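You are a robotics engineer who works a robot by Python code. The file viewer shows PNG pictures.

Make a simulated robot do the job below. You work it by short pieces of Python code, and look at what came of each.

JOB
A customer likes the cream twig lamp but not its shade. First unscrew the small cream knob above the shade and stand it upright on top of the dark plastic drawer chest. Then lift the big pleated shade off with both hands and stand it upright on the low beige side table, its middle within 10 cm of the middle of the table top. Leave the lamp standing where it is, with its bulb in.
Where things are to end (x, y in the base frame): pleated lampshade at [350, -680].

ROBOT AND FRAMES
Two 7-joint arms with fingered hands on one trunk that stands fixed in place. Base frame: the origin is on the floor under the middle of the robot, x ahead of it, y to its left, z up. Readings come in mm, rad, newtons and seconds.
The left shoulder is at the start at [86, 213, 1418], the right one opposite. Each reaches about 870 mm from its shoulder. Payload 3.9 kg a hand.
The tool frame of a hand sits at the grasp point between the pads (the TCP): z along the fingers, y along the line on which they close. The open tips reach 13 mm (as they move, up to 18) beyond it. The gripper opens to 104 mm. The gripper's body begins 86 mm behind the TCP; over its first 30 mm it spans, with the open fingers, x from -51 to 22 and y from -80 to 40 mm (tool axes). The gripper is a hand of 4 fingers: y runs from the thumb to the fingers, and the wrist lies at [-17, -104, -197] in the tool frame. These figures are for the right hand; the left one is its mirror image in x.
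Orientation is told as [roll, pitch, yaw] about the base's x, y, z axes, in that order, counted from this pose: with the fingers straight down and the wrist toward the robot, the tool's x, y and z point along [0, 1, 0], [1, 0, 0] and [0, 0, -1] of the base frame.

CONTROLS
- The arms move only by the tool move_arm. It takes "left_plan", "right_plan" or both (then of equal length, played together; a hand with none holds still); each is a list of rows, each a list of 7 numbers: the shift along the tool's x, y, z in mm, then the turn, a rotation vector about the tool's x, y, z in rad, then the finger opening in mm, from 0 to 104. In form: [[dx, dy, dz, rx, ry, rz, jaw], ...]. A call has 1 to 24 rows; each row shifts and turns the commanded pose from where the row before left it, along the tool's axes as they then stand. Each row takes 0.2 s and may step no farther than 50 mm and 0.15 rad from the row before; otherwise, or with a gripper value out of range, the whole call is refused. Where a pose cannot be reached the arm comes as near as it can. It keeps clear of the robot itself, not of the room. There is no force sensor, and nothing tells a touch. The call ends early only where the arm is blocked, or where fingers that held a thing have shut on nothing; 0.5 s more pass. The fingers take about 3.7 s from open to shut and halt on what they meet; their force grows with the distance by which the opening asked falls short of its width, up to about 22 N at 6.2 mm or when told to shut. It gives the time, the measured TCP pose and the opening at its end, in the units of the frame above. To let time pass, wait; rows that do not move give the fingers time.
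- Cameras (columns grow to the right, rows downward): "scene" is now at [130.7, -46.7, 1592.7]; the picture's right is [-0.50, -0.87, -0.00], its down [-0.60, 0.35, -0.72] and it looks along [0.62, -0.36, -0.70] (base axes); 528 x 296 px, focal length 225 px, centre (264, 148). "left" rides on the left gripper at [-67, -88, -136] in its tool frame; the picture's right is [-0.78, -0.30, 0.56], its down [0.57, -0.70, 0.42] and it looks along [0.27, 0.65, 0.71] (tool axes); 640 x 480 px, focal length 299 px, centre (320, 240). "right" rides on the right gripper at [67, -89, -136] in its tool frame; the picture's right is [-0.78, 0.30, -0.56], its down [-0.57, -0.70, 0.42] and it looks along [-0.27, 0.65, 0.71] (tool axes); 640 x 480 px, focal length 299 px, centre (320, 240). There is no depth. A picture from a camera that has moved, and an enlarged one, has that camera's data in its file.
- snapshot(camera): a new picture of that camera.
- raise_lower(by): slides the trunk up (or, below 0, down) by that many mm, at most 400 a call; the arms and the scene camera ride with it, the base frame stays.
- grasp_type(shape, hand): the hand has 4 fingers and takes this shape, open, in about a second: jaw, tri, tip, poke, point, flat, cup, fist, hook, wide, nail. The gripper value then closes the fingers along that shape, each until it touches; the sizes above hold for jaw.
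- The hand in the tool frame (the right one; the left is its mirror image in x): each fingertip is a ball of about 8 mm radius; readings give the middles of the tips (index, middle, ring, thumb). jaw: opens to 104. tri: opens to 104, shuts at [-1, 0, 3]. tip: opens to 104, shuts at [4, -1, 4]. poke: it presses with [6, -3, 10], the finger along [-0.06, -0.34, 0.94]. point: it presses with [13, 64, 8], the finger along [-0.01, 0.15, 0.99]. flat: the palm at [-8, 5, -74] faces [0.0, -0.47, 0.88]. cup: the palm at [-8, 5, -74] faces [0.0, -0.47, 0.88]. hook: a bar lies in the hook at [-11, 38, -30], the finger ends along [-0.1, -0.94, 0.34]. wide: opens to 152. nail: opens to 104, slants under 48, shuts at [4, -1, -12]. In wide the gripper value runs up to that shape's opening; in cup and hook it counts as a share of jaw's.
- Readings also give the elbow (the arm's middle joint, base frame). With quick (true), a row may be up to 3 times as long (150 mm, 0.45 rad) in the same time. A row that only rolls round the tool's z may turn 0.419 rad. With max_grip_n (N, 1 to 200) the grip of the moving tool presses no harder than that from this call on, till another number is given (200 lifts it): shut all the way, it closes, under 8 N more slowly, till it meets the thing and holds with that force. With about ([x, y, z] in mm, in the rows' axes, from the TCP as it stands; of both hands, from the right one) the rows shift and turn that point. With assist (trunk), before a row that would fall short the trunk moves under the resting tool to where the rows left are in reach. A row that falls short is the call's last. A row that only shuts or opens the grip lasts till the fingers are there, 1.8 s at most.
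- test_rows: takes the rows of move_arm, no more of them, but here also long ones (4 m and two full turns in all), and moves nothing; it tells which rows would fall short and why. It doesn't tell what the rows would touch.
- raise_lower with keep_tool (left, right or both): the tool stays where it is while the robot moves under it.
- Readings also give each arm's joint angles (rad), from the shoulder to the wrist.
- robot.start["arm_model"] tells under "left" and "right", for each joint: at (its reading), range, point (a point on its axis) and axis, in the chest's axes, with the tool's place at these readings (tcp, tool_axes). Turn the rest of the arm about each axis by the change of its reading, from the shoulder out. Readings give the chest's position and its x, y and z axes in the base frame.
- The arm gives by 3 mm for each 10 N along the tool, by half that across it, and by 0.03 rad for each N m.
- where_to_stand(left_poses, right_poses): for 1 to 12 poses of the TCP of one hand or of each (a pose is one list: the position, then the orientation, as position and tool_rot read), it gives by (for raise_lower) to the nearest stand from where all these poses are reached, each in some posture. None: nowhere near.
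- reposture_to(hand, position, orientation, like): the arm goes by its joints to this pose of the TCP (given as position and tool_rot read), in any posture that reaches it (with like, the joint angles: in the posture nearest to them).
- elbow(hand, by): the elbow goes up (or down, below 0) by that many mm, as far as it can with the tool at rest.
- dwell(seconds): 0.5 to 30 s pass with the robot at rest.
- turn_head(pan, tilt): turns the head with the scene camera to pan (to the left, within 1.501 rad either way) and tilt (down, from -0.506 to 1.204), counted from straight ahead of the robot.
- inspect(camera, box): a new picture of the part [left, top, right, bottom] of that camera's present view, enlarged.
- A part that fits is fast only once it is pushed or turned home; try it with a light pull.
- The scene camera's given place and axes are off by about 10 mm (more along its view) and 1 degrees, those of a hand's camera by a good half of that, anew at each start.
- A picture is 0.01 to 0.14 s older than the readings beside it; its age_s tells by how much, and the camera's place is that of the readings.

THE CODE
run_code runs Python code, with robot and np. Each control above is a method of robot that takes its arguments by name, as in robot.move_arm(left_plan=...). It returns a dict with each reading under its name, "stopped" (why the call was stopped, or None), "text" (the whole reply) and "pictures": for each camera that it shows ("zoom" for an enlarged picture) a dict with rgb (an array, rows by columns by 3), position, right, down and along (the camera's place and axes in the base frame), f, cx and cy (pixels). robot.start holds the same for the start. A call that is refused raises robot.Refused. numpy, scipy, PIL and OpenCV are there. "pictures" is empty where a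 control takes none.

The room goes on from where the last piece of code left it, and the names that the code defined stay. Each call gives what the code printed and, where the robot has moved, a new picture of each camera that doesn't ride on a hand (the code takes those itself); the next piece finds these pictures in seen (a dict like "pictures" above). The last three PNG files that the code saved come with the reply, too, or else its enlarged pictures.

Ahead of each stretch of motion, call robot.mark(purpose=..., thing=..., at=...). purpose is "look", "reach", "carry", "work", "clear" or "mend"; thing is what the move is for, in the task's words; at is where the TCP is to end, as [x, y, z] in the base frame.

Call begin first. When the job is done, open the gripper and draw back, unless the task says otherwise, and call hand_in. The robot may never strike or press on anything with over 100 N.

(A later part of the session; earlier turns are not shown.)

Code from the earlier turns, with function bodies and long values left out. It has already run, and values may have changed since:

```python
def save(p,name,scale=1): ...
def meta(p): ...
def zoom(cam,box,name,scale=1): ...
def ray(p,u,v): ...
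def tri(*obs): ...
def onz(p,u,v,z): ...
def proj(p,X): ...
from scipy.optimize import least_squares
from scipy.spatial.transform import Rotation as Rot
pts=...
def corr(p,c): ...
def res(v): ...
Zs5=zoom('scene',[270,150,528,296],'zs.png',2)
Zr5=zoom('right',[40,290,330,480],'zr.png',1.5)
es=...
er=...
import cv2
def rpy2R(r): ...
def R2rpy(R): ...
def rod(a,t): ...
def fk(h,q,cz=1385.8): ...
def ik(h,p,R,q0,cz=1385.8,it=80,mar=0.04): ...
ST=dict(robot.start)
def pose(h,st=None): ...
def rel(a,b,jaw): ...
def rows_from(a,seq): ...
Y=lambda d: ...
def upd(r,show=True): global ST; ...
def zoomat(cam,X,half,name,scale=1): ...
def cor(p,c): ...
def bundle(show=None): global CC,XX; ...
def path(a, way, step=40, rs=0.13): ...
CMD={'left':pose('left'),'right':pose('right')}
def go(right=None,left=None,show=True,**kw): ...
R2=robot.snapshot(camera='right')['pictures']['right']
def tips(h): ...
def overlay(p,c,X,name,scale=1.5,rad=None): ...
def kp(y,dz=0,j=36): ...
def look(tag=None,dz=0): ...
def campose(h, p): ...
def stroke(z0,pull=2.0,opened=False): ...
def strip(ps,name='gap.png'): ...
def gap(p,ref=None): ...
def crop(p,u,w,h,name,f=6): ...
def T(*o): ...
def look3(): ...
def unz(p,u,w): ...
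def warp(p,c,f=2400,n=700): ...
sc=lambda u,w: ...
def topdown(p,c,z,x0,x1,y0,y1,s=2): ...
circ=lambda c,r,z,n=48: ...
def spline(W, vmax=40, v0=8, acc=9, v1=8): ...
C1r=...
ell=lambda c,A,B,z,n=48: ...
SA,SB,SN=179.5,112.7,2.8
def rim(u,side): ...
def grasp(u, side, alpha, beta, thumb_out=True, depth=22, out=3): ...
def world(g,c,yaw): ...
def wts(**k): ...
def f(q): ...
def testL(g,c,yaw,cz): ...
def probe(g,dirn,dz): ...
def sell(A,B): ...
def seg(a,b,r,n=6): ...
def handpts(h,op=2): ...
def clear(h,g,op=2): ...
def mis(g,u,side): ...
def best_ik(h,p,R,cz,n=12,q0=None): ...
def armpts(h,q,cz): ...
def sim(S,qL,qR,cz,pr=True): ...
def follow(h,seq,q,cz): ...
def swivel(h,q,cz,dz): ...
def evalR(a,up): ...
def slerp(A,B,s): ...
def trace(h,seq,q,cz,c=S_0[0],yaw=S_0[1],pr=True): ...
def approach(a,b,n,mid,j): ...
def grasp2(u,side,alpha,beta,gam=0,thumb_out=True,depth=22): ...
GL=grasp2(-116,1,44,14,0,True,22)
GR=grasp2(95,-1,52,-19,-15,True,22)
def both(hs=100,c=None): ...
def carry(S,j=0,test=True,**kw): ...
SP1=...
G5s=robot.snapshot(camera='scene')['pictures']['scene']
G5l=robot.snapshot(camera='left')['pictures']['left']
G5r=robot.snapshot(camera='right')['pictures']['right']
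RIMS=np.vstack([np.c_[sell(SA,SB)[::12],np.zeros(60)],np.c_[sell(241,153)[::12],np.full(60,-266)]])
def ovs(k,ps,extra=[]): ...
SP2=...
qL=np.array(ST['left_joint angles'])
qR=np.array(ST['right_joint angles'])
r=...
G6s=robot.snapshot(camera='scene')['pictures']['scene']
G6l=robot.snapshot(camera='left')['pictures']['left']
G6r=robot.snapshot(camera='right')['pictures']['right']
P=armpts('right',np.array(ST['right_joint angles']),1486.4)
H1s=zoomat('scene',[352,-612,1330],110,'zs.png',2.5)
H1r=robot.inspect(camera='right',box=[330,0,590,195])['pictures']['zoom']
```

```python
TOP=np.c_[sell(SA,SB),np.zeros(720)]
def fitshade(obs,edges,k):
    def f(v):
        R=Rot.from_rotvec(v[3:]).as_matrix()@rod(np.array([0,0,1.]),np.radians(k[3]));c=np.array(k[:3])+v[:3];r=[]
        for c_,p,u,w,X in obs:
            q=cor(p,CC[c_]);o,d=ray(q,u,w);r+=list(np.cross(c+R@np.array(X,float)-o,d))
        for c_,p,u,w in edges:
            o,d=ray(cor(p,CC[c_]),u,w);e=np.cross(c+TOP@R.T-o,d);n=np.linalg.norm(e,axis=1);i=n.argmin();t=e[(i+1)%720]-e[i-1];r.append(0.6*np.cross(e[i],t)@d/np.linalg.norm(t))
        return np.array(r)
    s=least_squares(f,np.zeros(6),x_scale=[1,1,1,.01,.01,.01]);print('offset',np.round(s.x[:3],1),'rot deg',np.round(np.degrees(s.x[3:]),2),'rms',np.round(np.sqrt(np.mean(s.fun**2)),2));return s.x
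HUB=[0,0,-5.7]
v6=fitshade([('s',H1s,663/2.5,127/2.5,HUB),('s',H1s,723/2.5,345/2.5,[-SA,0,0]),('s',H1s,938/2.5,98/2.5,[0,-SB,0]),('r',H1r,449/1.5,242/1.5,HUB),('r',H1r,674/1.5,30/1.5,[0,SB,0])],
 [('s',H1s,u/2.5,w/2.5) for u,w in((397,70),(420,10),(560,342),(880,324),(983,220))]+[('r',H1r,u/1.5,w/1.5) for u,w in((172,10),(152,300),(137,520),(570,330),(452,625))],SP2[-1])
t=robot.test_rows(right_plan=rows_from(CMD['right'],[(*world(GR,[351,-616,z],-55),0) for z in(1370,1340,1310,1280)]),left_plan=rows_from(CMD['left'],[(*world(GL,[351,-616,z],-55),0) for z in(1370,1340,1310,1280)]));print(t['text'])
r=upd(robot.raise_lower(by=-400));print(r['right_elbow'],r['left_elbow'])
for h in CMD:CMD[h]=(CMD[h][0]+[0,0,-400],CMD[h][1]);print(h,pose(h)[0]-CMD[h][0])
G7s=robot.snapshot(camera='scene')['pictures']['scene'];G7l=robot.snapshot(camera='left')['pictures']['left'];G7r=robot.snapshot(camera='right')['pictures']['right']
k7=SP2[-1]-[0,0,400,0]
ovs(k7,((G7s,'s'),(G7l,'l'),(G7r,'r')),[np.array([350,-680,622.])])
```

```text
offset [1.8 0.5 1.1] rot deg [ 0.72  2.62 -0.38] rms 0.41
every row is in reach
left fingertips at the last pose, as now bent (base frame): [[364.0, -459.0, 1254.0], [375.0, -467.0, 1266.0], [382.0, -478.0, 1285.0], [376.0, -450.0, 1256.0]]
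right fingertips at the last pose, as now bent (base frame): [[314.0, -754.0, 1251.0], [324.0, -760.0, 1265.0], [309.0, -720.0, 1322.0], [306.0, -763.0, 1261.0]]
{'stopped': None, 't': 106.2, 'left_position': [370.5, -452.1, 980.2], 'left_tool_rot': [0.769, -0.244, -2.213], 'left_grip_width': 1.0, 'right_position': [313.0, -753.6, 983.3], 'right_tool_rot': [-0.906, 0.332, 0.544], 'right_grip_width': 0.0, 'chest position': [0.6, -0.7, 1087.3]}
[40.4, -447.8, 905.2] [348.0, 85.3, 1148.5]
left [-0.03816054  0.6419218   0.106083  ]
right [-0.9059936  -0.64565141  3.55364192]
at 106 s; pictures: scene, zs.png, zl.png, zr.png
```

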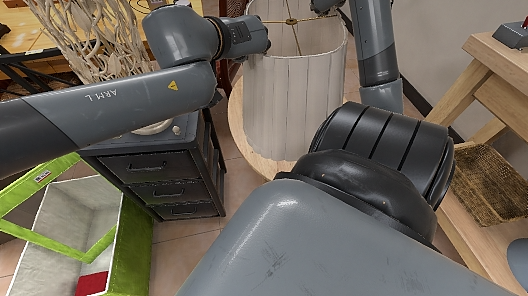

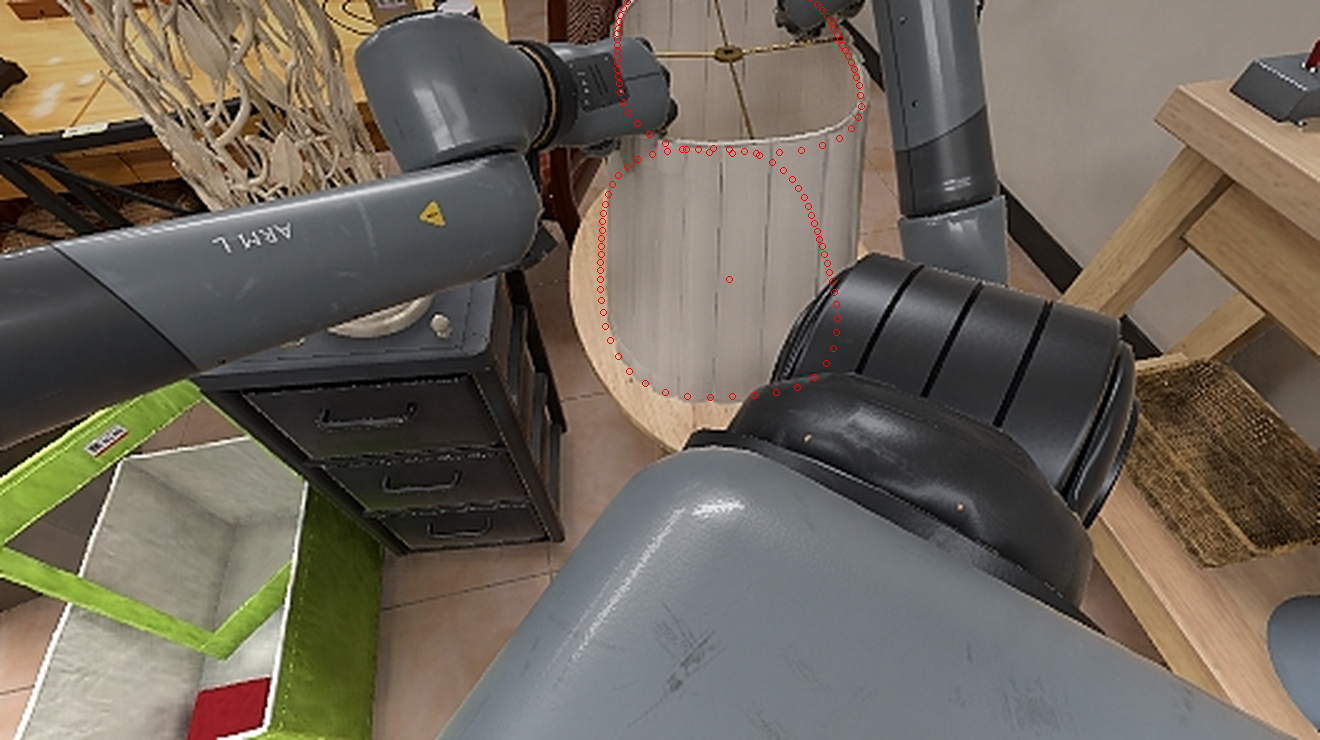

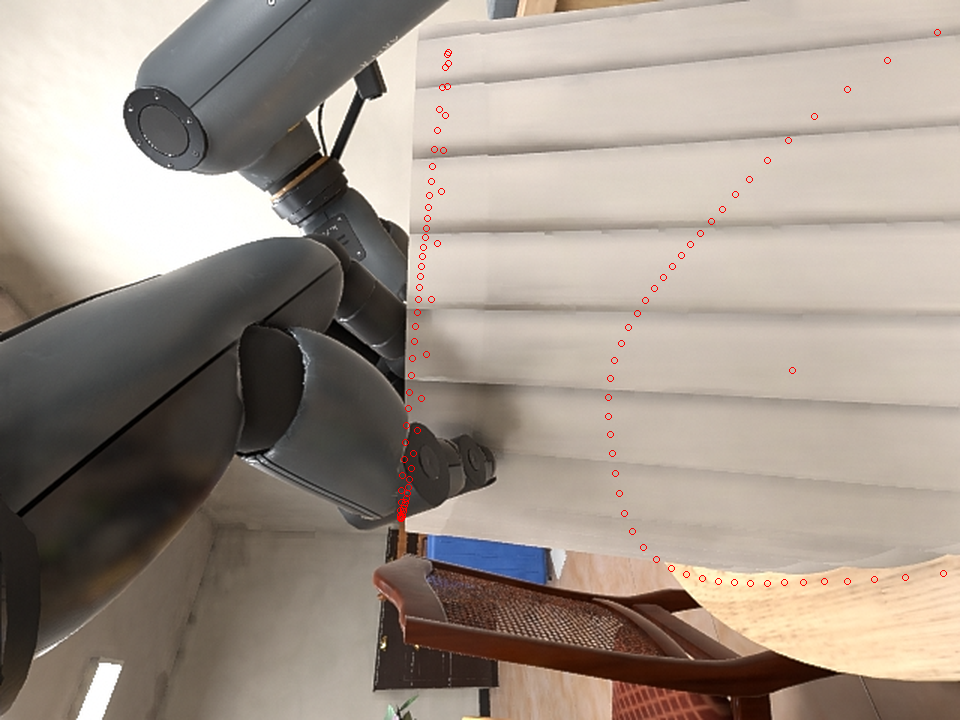

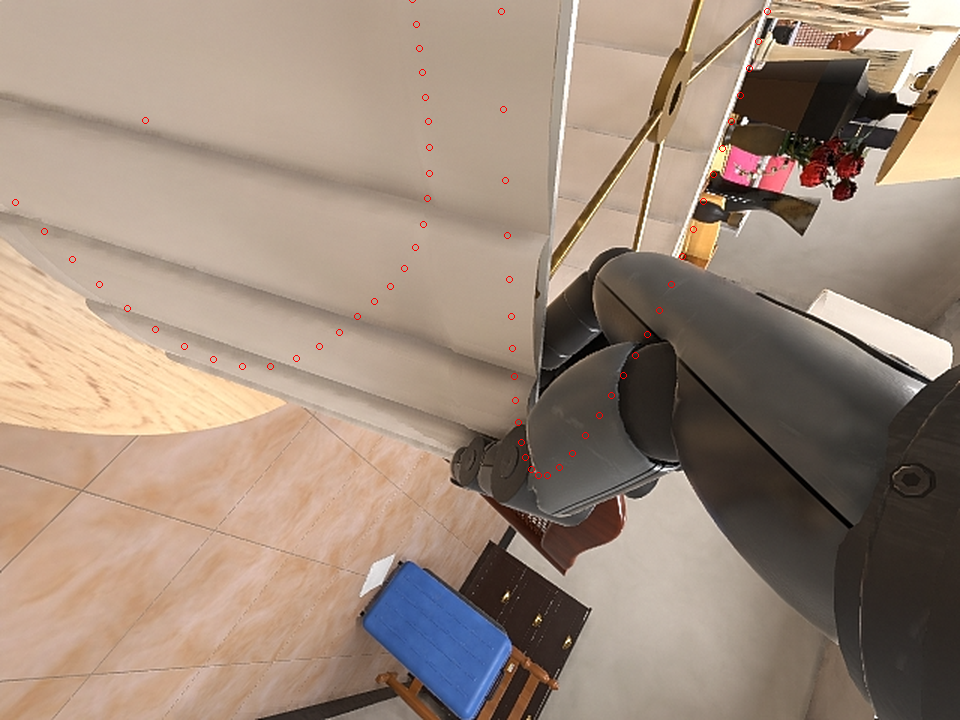

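```python
E=[('s',Zs5,u/2,w/2) for u,w in es if u>200 and w<400 or w<210]+[('r',Zr5,u/1.5,w/1.5) for u,w in er]
def edgepts(c_,p,P0,rad=5):
    # snap guesses to the strongest edge along the given normal
    im=cv2.GaussianBlur(np.asarray(p['rgb']).astype(np.float32),(0,0),0.7);o=[]
    for u,w,nx,ny in P0:
        t=np.linspace(-rad,rad,41);v=cv2.remap(im,(u-.5+t*nx).astype(np.float32)[None],(w-.5+t*ny).astype(np.float32)[None],cv2.INTER_CUBIC)[0];i=np.linalg.norm(np.gradient(v,axis=0),axis=1).argmax();o.append((c_,p,u+t[i]*nx,w+t[i]*ny))
    return o
E+=edgepts('r',G7r,[(u/1.5,w/1.5,0,1) for u,w in((10,425),(70,433),(130,435),(200,428),(260,411))],3)
E+=edgepts('l',G7l,[(u/1.5,w/1.5,0,1) for u,w in((740,627),(790,651),(850,669),(930,680))],3)
E+=edgepts('s',G7s,[(u/2.5,w/2.5,1,0) for u,w in((578,230),(570,280),(578,330))],2)
E+=edgepts('r',C1r,[(u/2,w/2,.7,.7) for u,w in((220,935),(300,845),(400,762),(500,697))],3)+edgepts('r',C1r,[(u/2,w/2,1,0) for u,w in((960,722),(1015,800),(1055,890))],3)
def ft(v):
    r=[]
    for c_,p,u,w in E:
        X=onz(cor(p,CC[c_]),u,w,v[5])[:2]-v[:2];a=X@[np.cos(v[4]),np.sin(v[4])];b=X@[-np.sin(v[4]),np.cos(v[4])];r.append((np.hypot(a/v[2],b/v[3])-1)*300)
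    return np.array(r)
s=least_squares(ft,[350,-680,350,255,-0.75,620],x_scale=[1,1,1,1,.01,1],loss='soft_l1');TB=s.x;print(np.round(TB,2),np.round(s.fun,1))
H2s=zoomat('scene',[352,-612,930],110,'zs.png',2.5)
H2r=robot.inspect(camera='right',box=[330,0,590,195])['pictures']['zoom'];save(H2r,'zr.png',1.5)
H2k=zoomat('scene',[330,-430,660],50,'zk.png',2)
for y in(-616,-620,-624,-628):
  for yaw in(-55,-52):
    t=robot.test_rows(right_plan=rows_from(CMD['right'],[(*world(GR,[351,y,z],yaw),0) for z in(940,880)]),left_plan=rows_from(CMD['left'],[(*world(GL,[351,y,z],yaw),0) for z in(940,880)]));print(y,yaw,t['text'][:120].split('\n')[0])
```

```text
[ 353.24 -678.96  350.55  251.11   -0.78  615.86] [-0.6  0.7  0.7  1.3 -2.2 -2.3  0.6 -0.3  0.4 -1.4 -0.7 -1.3  0.5  0.7
 -0.1 -0.7  0.1 -0.1 -0.9  7.7  9.9 -0.8 -1.   0.1  0.1  1.  -0.2 -0.8
  2.1  1.1  0.3 -0.4 -2.4  1.5  1.6 -0.7 -1.  -0.1 -0.7  2.2]
-616 -55 every row is in reach
-616 -52 every row is in reach
-620 -55 every row is in reach
-620 -52 every row is in reach
-624 -55 every row is in reach
-624 -52 every row is in reach
-628 -55 every row is in reach
-628 -52 every row is in reach
at 106 s; pictures: scene, zs.png, zr.png, zk.png
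```

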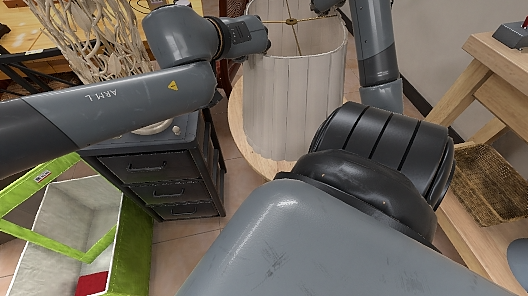

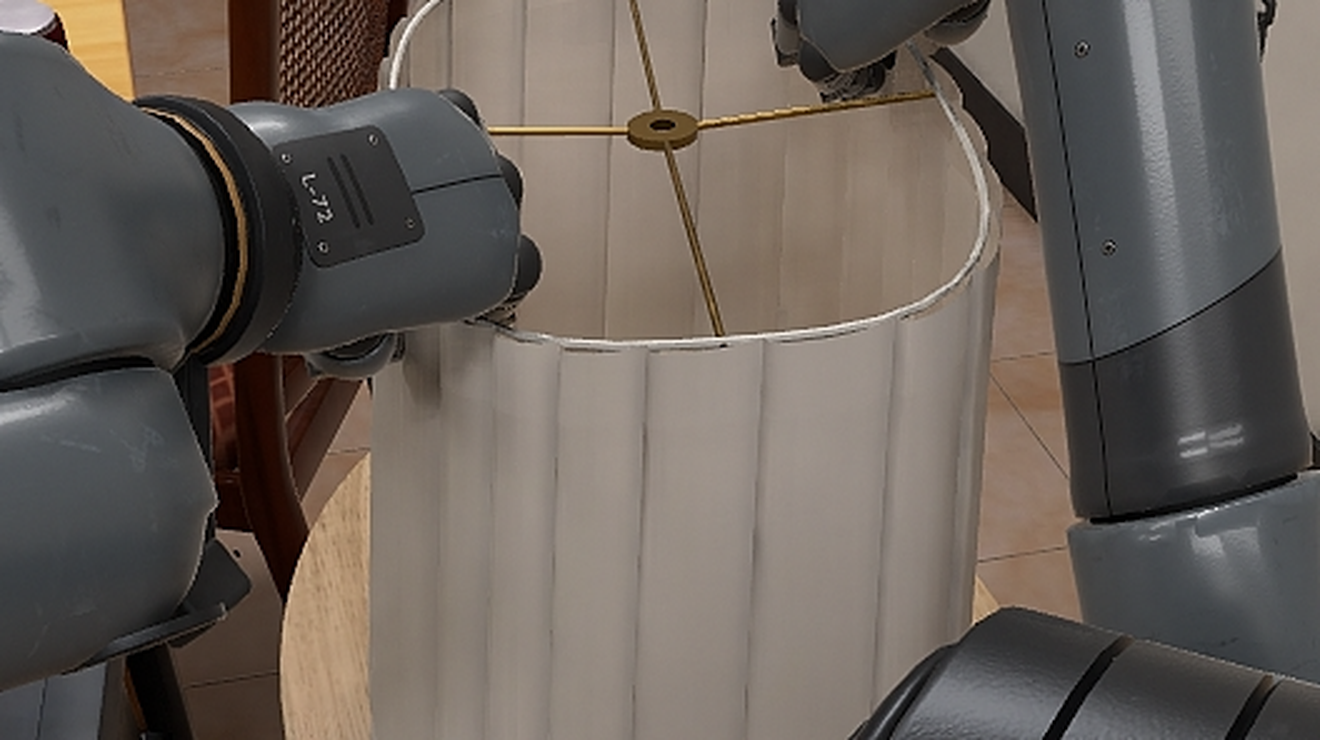

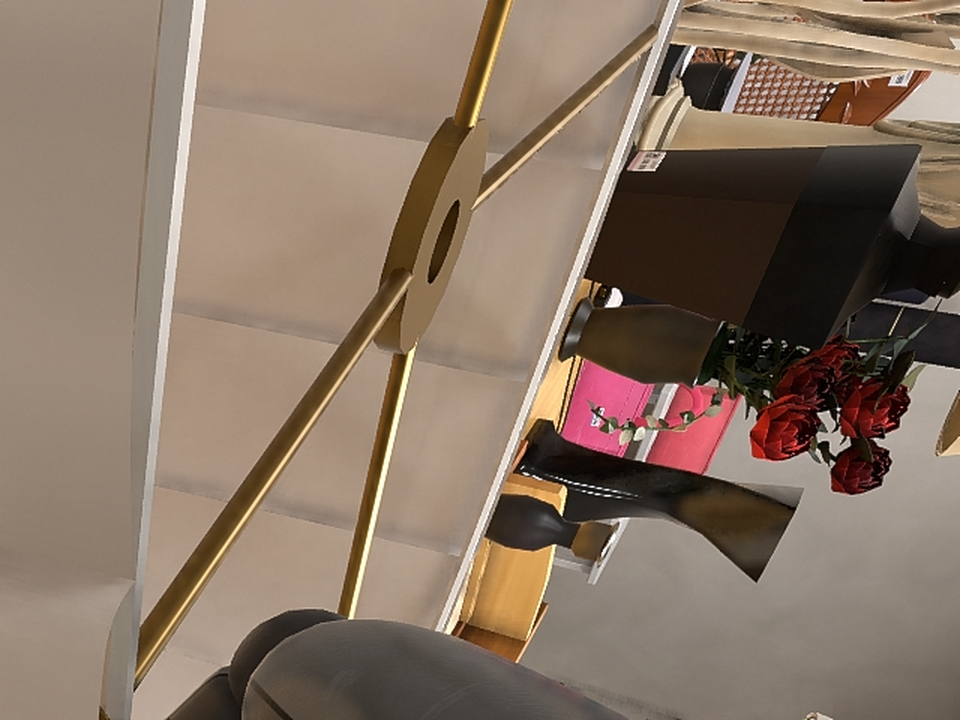

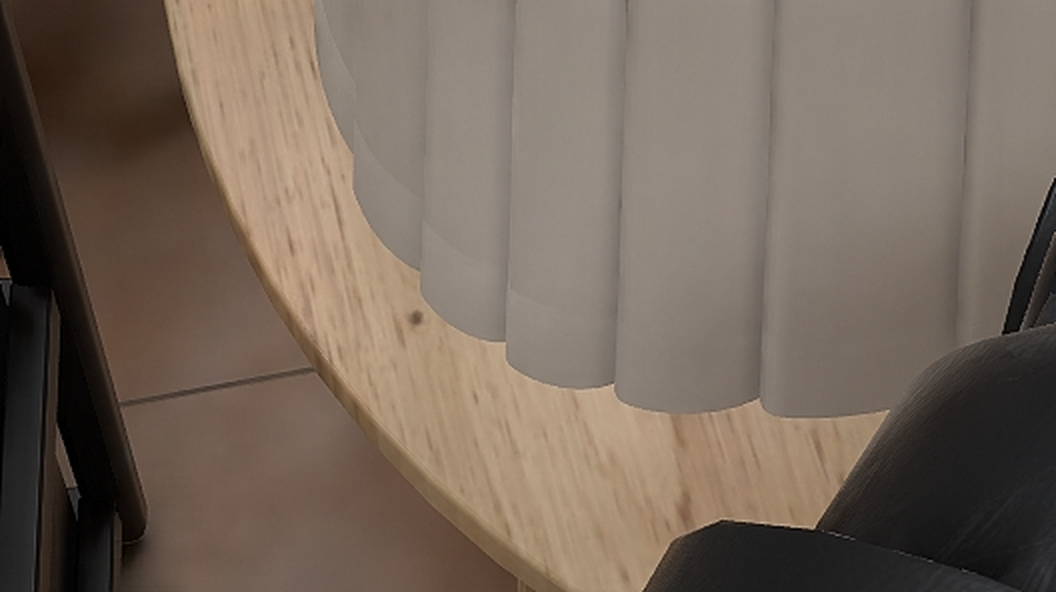

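```python
print('knot',T(*pts['knot'],('s',H2k,416/2,318/2)))
v7=fitshade([('s',H2s,662/2.5,125/2.5,HUB),('s',H2s,721/2.5,340/2.5,[-SA,0,0]),('s',H2s,939/2.5,94/2.5,[0,-SB,0]),('r',H2r,444/1.5,242/1.5,HUB),('r',H2r,664/1.5,28/1.5,[0,SB,0])],
 [('s',H2s,u/2.5,w/2.5) for u,w in((396,72),(424,10),(560,339),(880,318),(984,215))]+[('r',H2r,u/1.5,w/1.5) for u,w in((185,10),(158,300),(141,520),(560,330),(443,625))],k7)
Rg=Rot.from_rotvec(v7[3:])
def posek(g,k,s):
    p,R=world(g,k[:3],k[3]);Q=Rot.from_rotvec(-s*np.r_[v7[3:5],0]).as_matrix();c=np.array(k[:3]);return c+Q@(p-c),Q@R
def carry2(S,j=0,test_only=False):
    a=[(*posek(GR,k,k[4]),j) for k in S];b=[(*posek(GL,k,k[4]),j) for k in S]
    t=robot.test_rows(right_plan=rows_from(CMD['right'],a),left_plan=rows_from(CMD['left'],b))['text']
    if test_only:return t.split('\n')[0][:150]
    if not t.startswith('every'):print(t);return None
    return go(right=a,left=b)
for y in(-624,-630,-636,-642):print(y,carry2([[350,y,940,-54,1],[350,y,878,-54,1]],test_only=True))
SP3=spline([[*k7,0],[350,-622,930,-54,0.85],[350,-624,897,-54,1]],vmax=18,v0=6,acc=6,v1=4)
if carry2(list(SP3)+[[350,-627,876,-54,1]],test_only=True).startswith('every'):
    robot.mark(purpose='carry',thing='big pleated shade',at=posek(GR,[350,-624,884,-54],1)[0].tolist())
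    r=carry2(SP3);print(r['right_elbow'],r['left_joint angles'])
    H3s=zoomat('scene',[352,-612,850],110,'zs.png',2.5)
    H3r=robot.inspect(camera='right',box=[330,0,590,195])['pictures']['zoom'];save(H3r,'zr.png',1.5)
    H3k=zoomat('scene',[380,-460,630],50,'zk.png',2)
```

```text
knot (array([ 371.4, -432.3,  623.6]), [0.6, 0.6, 0.3, 0.4])
offset [1.3 1.2 2.8] rot deg [ 0.73  3.12 -0.59] rms 0.47
-624 every row is in reach
-630 every row is in reach
-636 left hand would fall short: row 2 (row 2: the arm would meet the robot's body; short by 19.0 mm and 0.0 rad; the last pose is in reach with the trunk 
-642 left hand would fall short: row 1, 2 (row 1: the arm would meet the robot's body; short by 11.0 mm and 0.017 rad; no clear posture reaches the last po
{'stopped': None, 't': 108.5, 'left_position': [366.9, -465.9, 876.1], 'left_tool_rot': [0.816, -0.221, -2.211], 'left_grip_width': 1.1, 'right_position': [314.1, -764.5, 877.2], 'right_tool_rot': [-0.949, 0.293, 0.544], 'right_grip_width': 0.0, 'chest position': [-0.5, 0.1, 1088.0]}
left err [ 0.  -1.2  0.1] [0.004 0.003 0.001]
right err [-1.4  1.4  0.6] [-0.001  0.001 -0.003]
[21.8, -401.8, 865.8] [1.529, -0.176, -1.58, 1.246, 0.48, -0.227, 0.192]
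at 108 s; pictures: scene, zs.png, zr.png, zk.png
```

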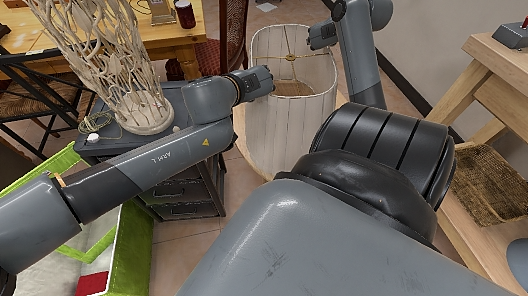

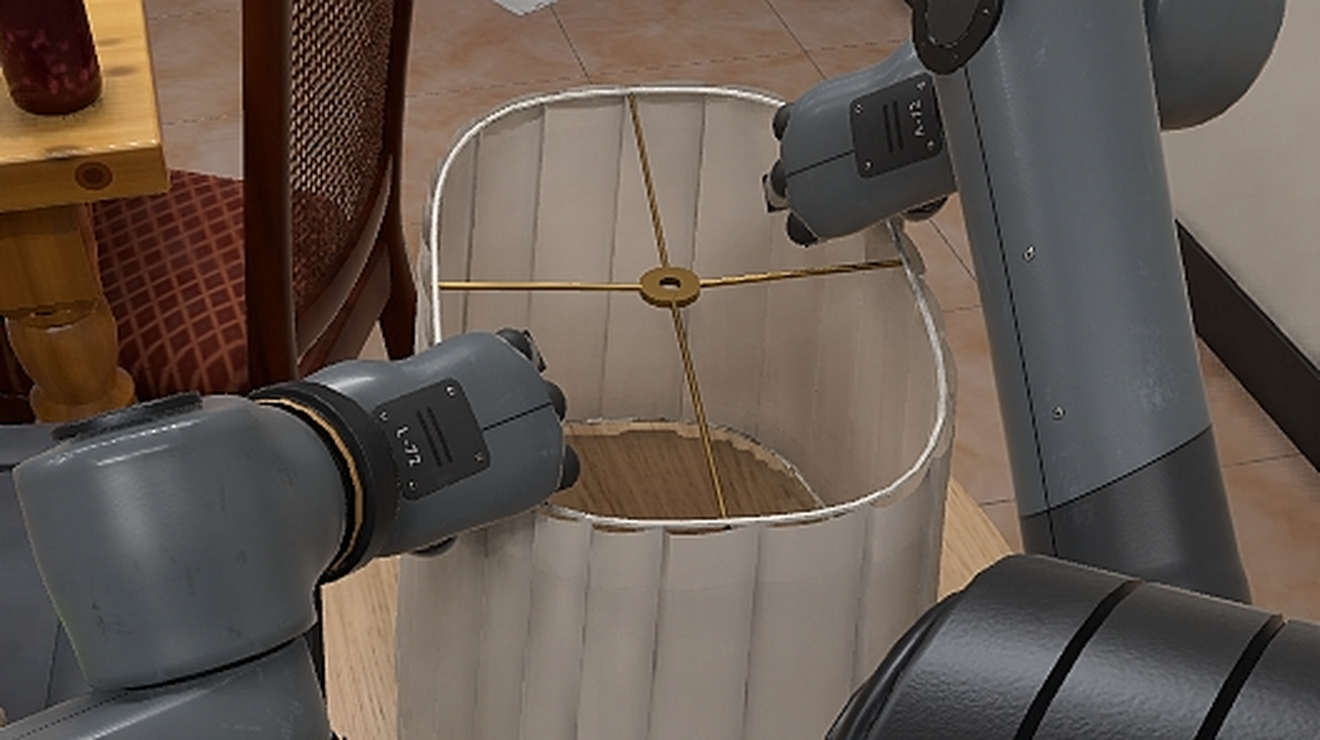

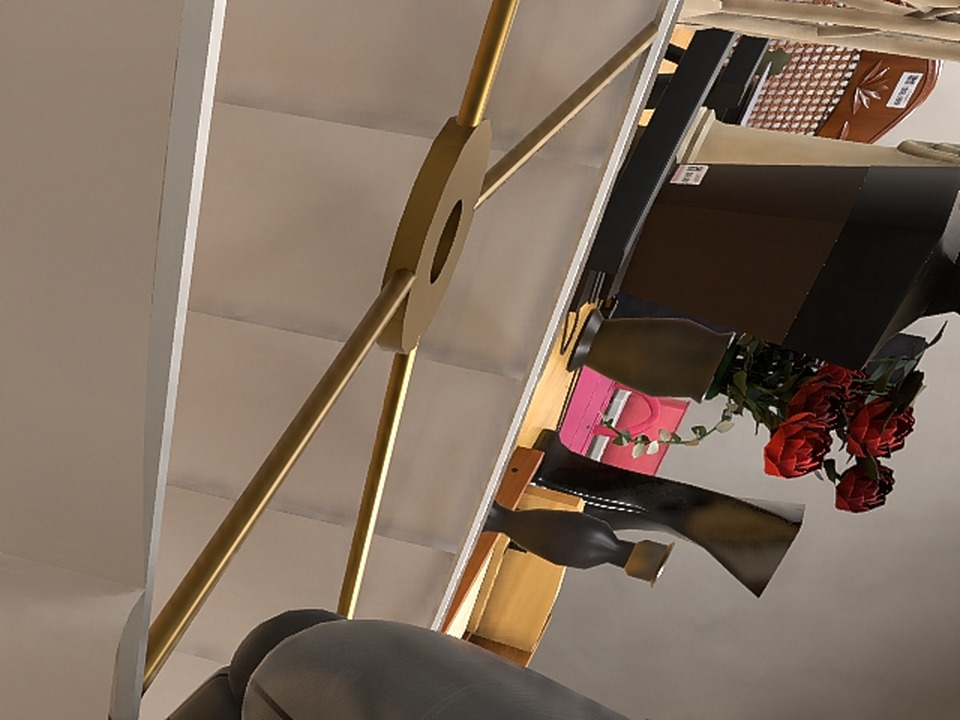

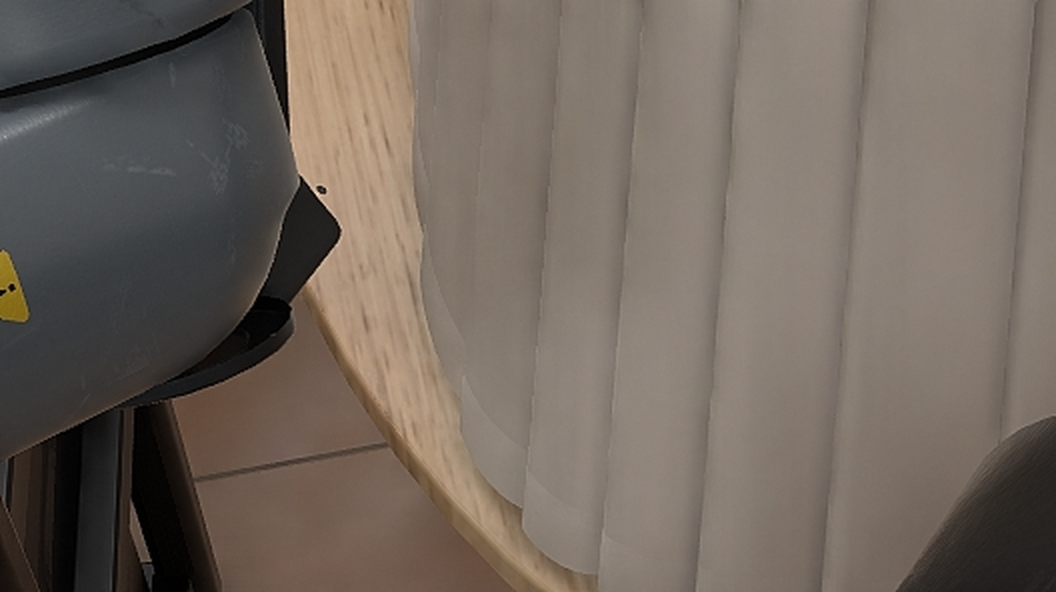

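```python
k8=SP3[-1]
v8=fitshade([('s',H3s,670/2.5,283/2.5,HUB),('s',H3s,723/2.5,521/2.5,[-SA,0,0]),('s',H3s,907/2.5,262/2.5,[0,-SB,0]),('s',H3s,435/2.5,285/2.5,[0,SB,0]),('s',H3s,632/2.5,91/2.5,[SA,0,0]),('r',H3r,446/1.5,242/1.5,HUB),('r',H3r,664/1.5,26/1.5,[0,SB,0])],
 [('r',H3r,u/1.5,w/1.5) for u,w in((201,10),(171,300),(152,520),(555,330),(439,625))],k8)
def margin(x,y,yaw):
    B=sell(242,153)@rod(np.array([0,0,1.]),np.radians(yaw))[:2,:2].T+[x,y]-TB[:2];a=B@[np.cos(TB[4]),np.sin(TB[4])];b=B@[-np.sin(TB[4]),np.cos(TB[4])];return round((1-np.hypot(a/TB[2],b/TB[3]).max())*280)
for x,y,yaw in((350,-624,-54),(342,-628,-55),(336,-628,-56),(330,-628,-57),(336,-631,-56),(330,-631,-57),(322,-628,-58)):
    print(x,y,yaw,margin(x,y,yaw),round(np.hypot(x-350,y+680)),carry2([[x,y,895,yaw,1],[x,y,880,yaw,1]],test_only=True))
```

```text
offset [1.8 0.8 1.2] rot deg [-0.23  0.87 -0.56] rms 0.52
350 -624 -54 10 56 every row is in reach
342 -628 -55 14 53 every row is in reach
336 -628 -56 14 54 every row is in reach
330 -628 -57 14 56 every row is in reach
336 -631 -56 17 51 every row is in reach
330 -631 -57 17 53 every row is in reach
322 -628 -58 14 59 every row is in reach
at 108 s; pictures: scene
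```

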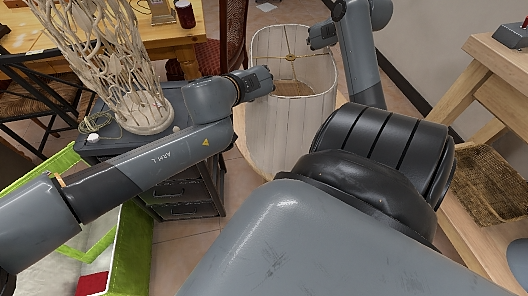

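```python
SP4=[[346,-626,896.5,-54.5,1],[341,-628,895,-55.1,1],[338,-629,892,-55.5,1],[338,-629,889,-55.5,1],[338,-629,886.5,-55.5,1],[338,-629,885,-55.5,1]]
robot.mark(purpose='carry',thing='big pleated shade',at=posek(GR,SP4[-1],1)[0].tolist())
r=carry2(SP4);print(r['left_fingertips'],r['right_fingertips'])
H4s=zoomat('scene',[352,-612,850],110,'zs.png',2.5)
H4r=robot.inspect(camera='right',box=[330,0,590,195])['pictures']['zoom'];save(H4r,'zr.png',1.5)
H4k=zoomat('scene',[340,-430,620],50,'zk.png',2)
```

```text
{'stopped': None, 't': 109.9, 'left_position': [357.3, -470.8, 867.1], 'left_tool_rot': [0.822, -0.221, -2.241], 'left_grip_width': 1.1, 'right_position': [296.3, -769.6, 867.3], 'right_tool_rot': [-0.95, 0.288, 0.518], 'right_grip_width': 0.0, 'chest position': [-1.0, -0.0, 1087.4]}
left err [-1.7 -0.6  2.9] [-0.001 -0.001 -0.002]
right err [-3.5  0.3  2.9] [-0.    -0.004 -0.003]
[[-7.2, 3.9, 2.6], [11.2, 7.3, 3.9], [30.4, 15.2, 0.2], [-0.2, -10.7, 1.7]] [[6.9, 4.9, 3.4], [-11.3, 6.2, 2.9], [-29.8, -3.9, -64.9], [0.4, -9.5, 2.9]]
at 110 s; pictures: scene, zs.png, zr.png, zk.png
```

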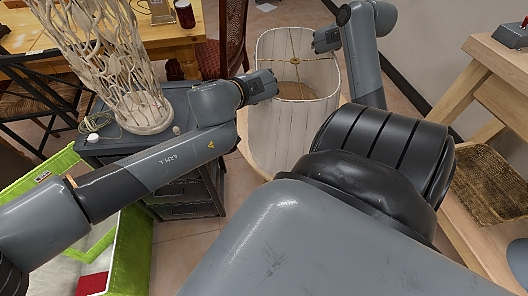

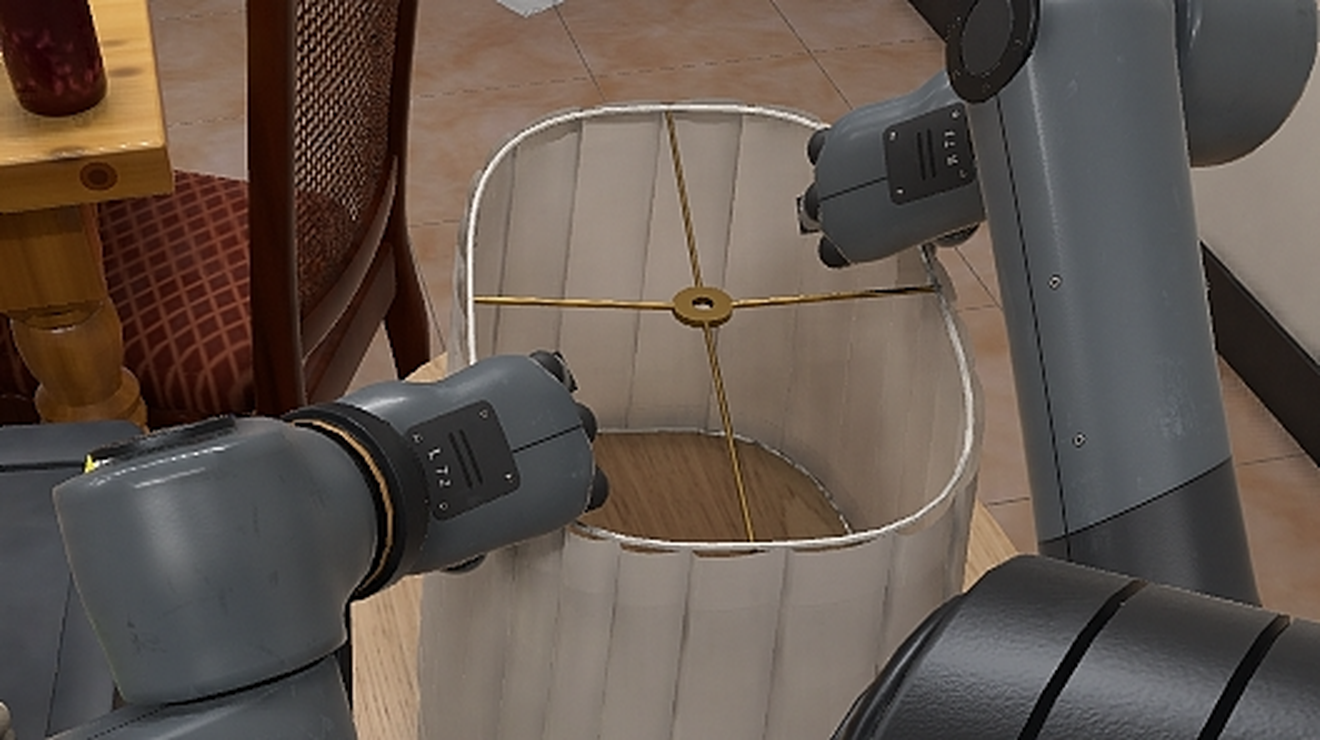

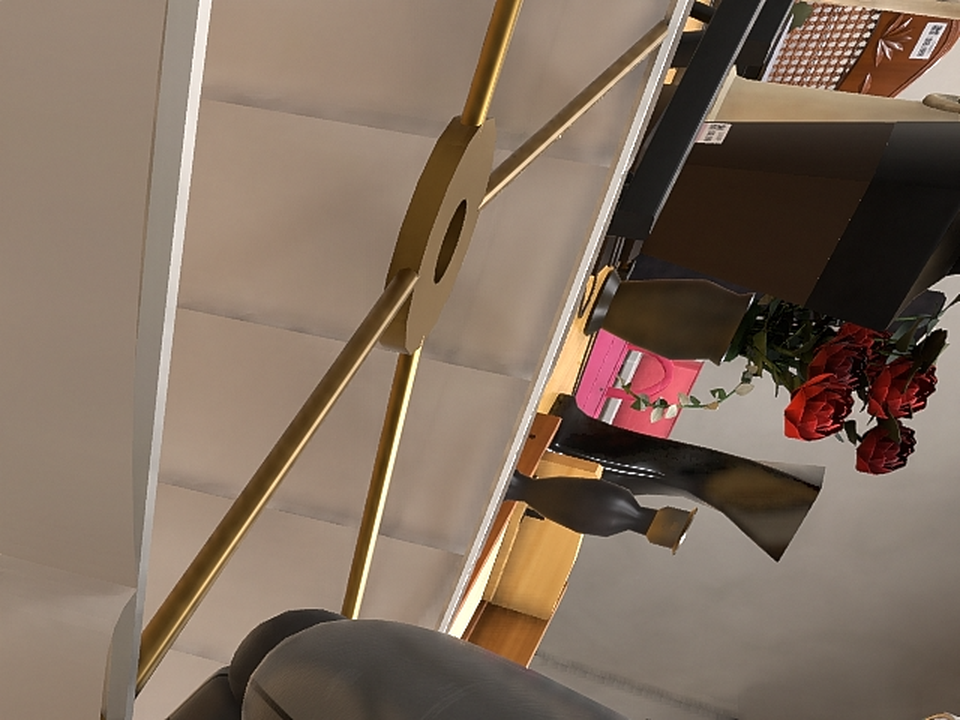

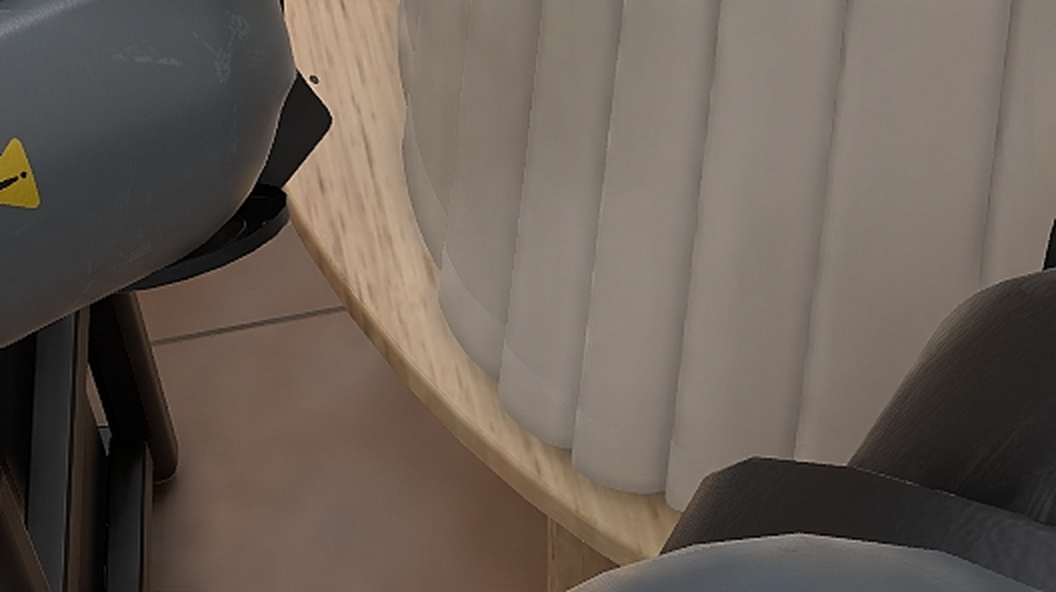

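```python
aR,aL=CMD['right'],CMD['left']
robot.mark(purpose='clear',thing='big pleated shade',at=(aR[0]+[-40,-10,170]).tolist())
r=go(right=[(*aR,42)],left=[(*aL,42)]);print(r['left_fingertips'],r['right_fingertips'])
dz=[8,22,42,66,92,118,140,157,167,171]
sl=[0,0,0,0.02,0.12,0.32,0.56,0.79,0.94,1]
uR=[(aR[0]+[-40*s,-10*s,d],aR[1],42) for d,s in zip(dz,sl)];uL=[(aL[0]+[20*s,160*s,d],aL[1],42) for d,s in zip(dz,sl)]
print(robot.test_rows(right_plan=rows_from(aR,uR),left_plan=rows_from(aL,uL))['text'])
trace('right',uR,np.array(ST['right_joint angles']),1087.5,[338,-629,889],-56);_=trace('left',uL,np.array(ST['left_joint angles']),1087.5,[338,-629,889],-56)
G9=both(110,[352,-612,850])
```

```text
{'stopped': None, 't': 112.1, 'left_position': [360.2, -470.3, 864.3], 'left_tool_rot': [0.822, -0.221, -2.241], 'left_grip_width': 42.6, 'right_position': [299.4, -769.3, 866.1], 'right_tool_rot': [-0.95, 0.292, 0.518], 'right_grip_width': 41.5, 'chest position': [0.1, -0.5, 1086.5]}
left err [ 1.2 -0.1  0.1] [-0.001 -0.001 -0.002]
right err [-0.4  0.6  1.7] [-0.002 -0.    -0.003]
[[-9.1, 29.4, 4.0], [11.0, 28.9, 3.8], [32.2, 28.7, 1.0], [-0.1, -30.4, 2.7]] [[9.6, 29.7, 4.0], [-10.3, 29.2, 4.0], [-29.9, -7.5, -53.9], [-0.2, -29.8, 3.8]]
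every row is in reach
left fingertips at the last pose, as now bent (base frame): [[358.0, -333.0, 1033.0], [371.0, -338.0, 1047.0], [383.0, -343.0, 1064.0], [399.0, -289.0, 1027.0]]
right fingertips at the last pose, as now bent (base frame): [[280.0, -765.0, 1019.0], [290.0, -773.0, 1035.0], [254.0, -752.0, 1092.0], [235.0, -796.0, 1044.0]]
right [(36, 15, 0), (43, 18, 0), (52, 16, 0), (61, 26, 0), (72, 46, 0), (84, 69, 0), (95, 90, 0), (105, 107, 0), (111, 117, 0), (113, 122, 0)] [-0.22  0.89  1.3   1.83  1.03 -1.65 -1.62]
left [(153, 11, 0), (158, 17, 0), (166, 23, 0), (178, 37, 0), (205, 57, 0), (246, 85, 0), (290, 118, 0), (330, 152, 0), (356, 175, 0), (367, 184, 0)] [ 1.86  0.53 -1.54  1.98  0.72 -0.22  0.28]
at 112 s; pictures: scene, zs.png, zl.png, zr.png
```

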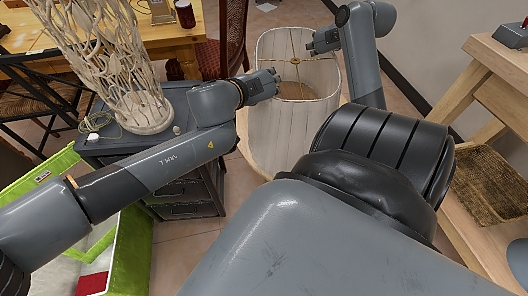

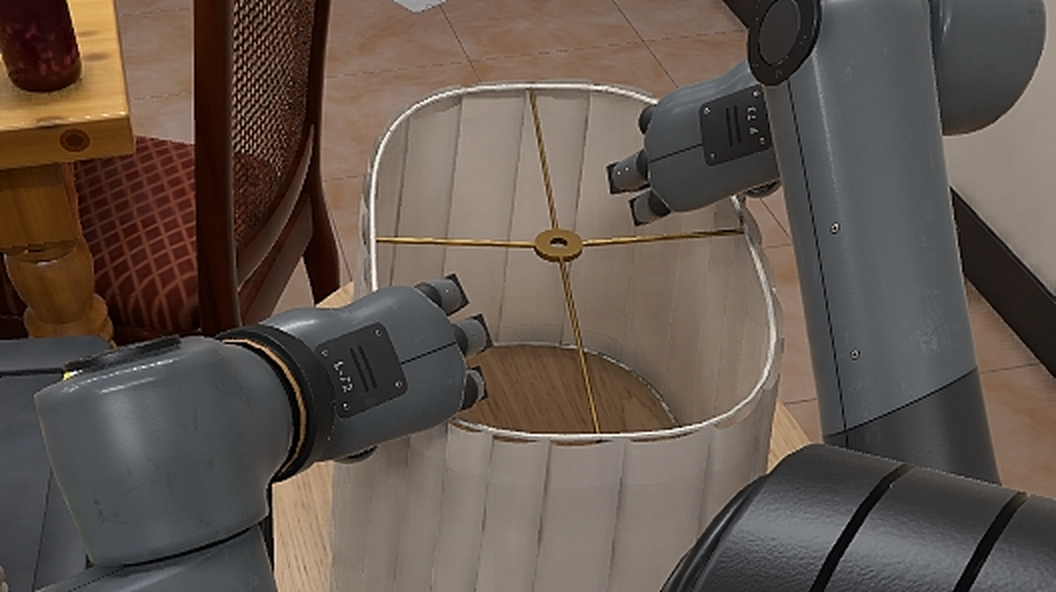

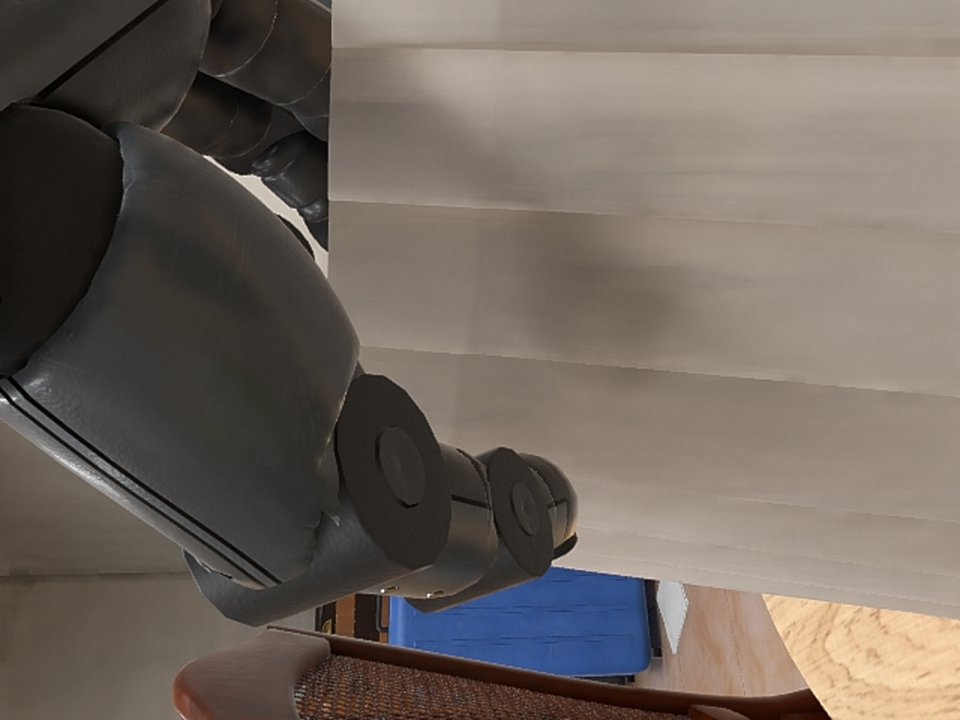

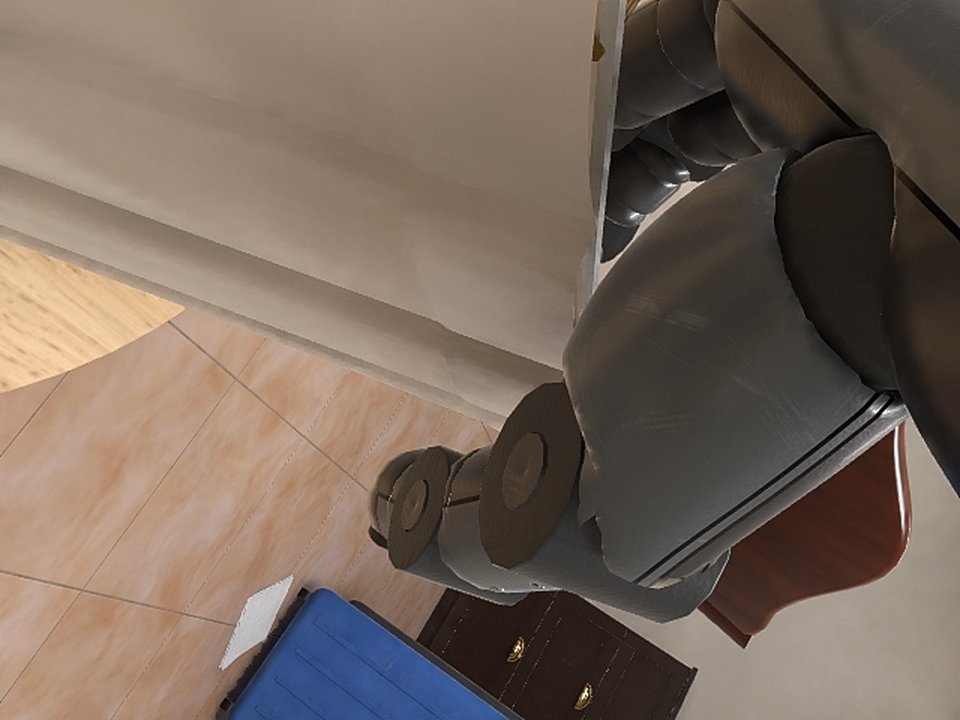

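```python
uR=[(p,R,42 if i<3 else 80) for i,(p,R,_) in enumerate(uR)];uL=[(p,R,42 if i<3 else 80) for i,(p,R,_) in enumerate(uL)]
r=go(right=uR,left=uL)
Z1=zoomat('scene',[352,-612,800],110,'zs.png',2.5)
Z2=zoomat('scene',[680,-330,760],80,None);overlay(Z2,'s',ell((743,-330),115,85,708)+[XX['nrc'],XX['leaf'],XX['twig']],'zk.png',2)
Z3=robot.snapshot(camera='right')['pictures']['right'];save(Z3,'zr.png',1.5)
```

```text
{'stopped': None, 't': 114.6, 'left_position': [378.5, -311.0, 1036.2], 'left_tool_rot': [0.822, -0.222, -2.241], 'left_grip_width': 79.8, 'right_position': [259.0, -778.6, 1036.8], 'right_tool_rot': [-0.948, 0.293, 0.518], 'right_grip_width': 79.5, 'chest position': [0.1, -0.6, 1086.3]}
left err [-0.5 -0.8  1. ] [-0.002 -0.001 -0.002]
right err [-0.8  1.3  1.4] [-0.001  0.002 -0.003]
at 115 s; pictures: scene, zs.png, zk.png, zr.png
```

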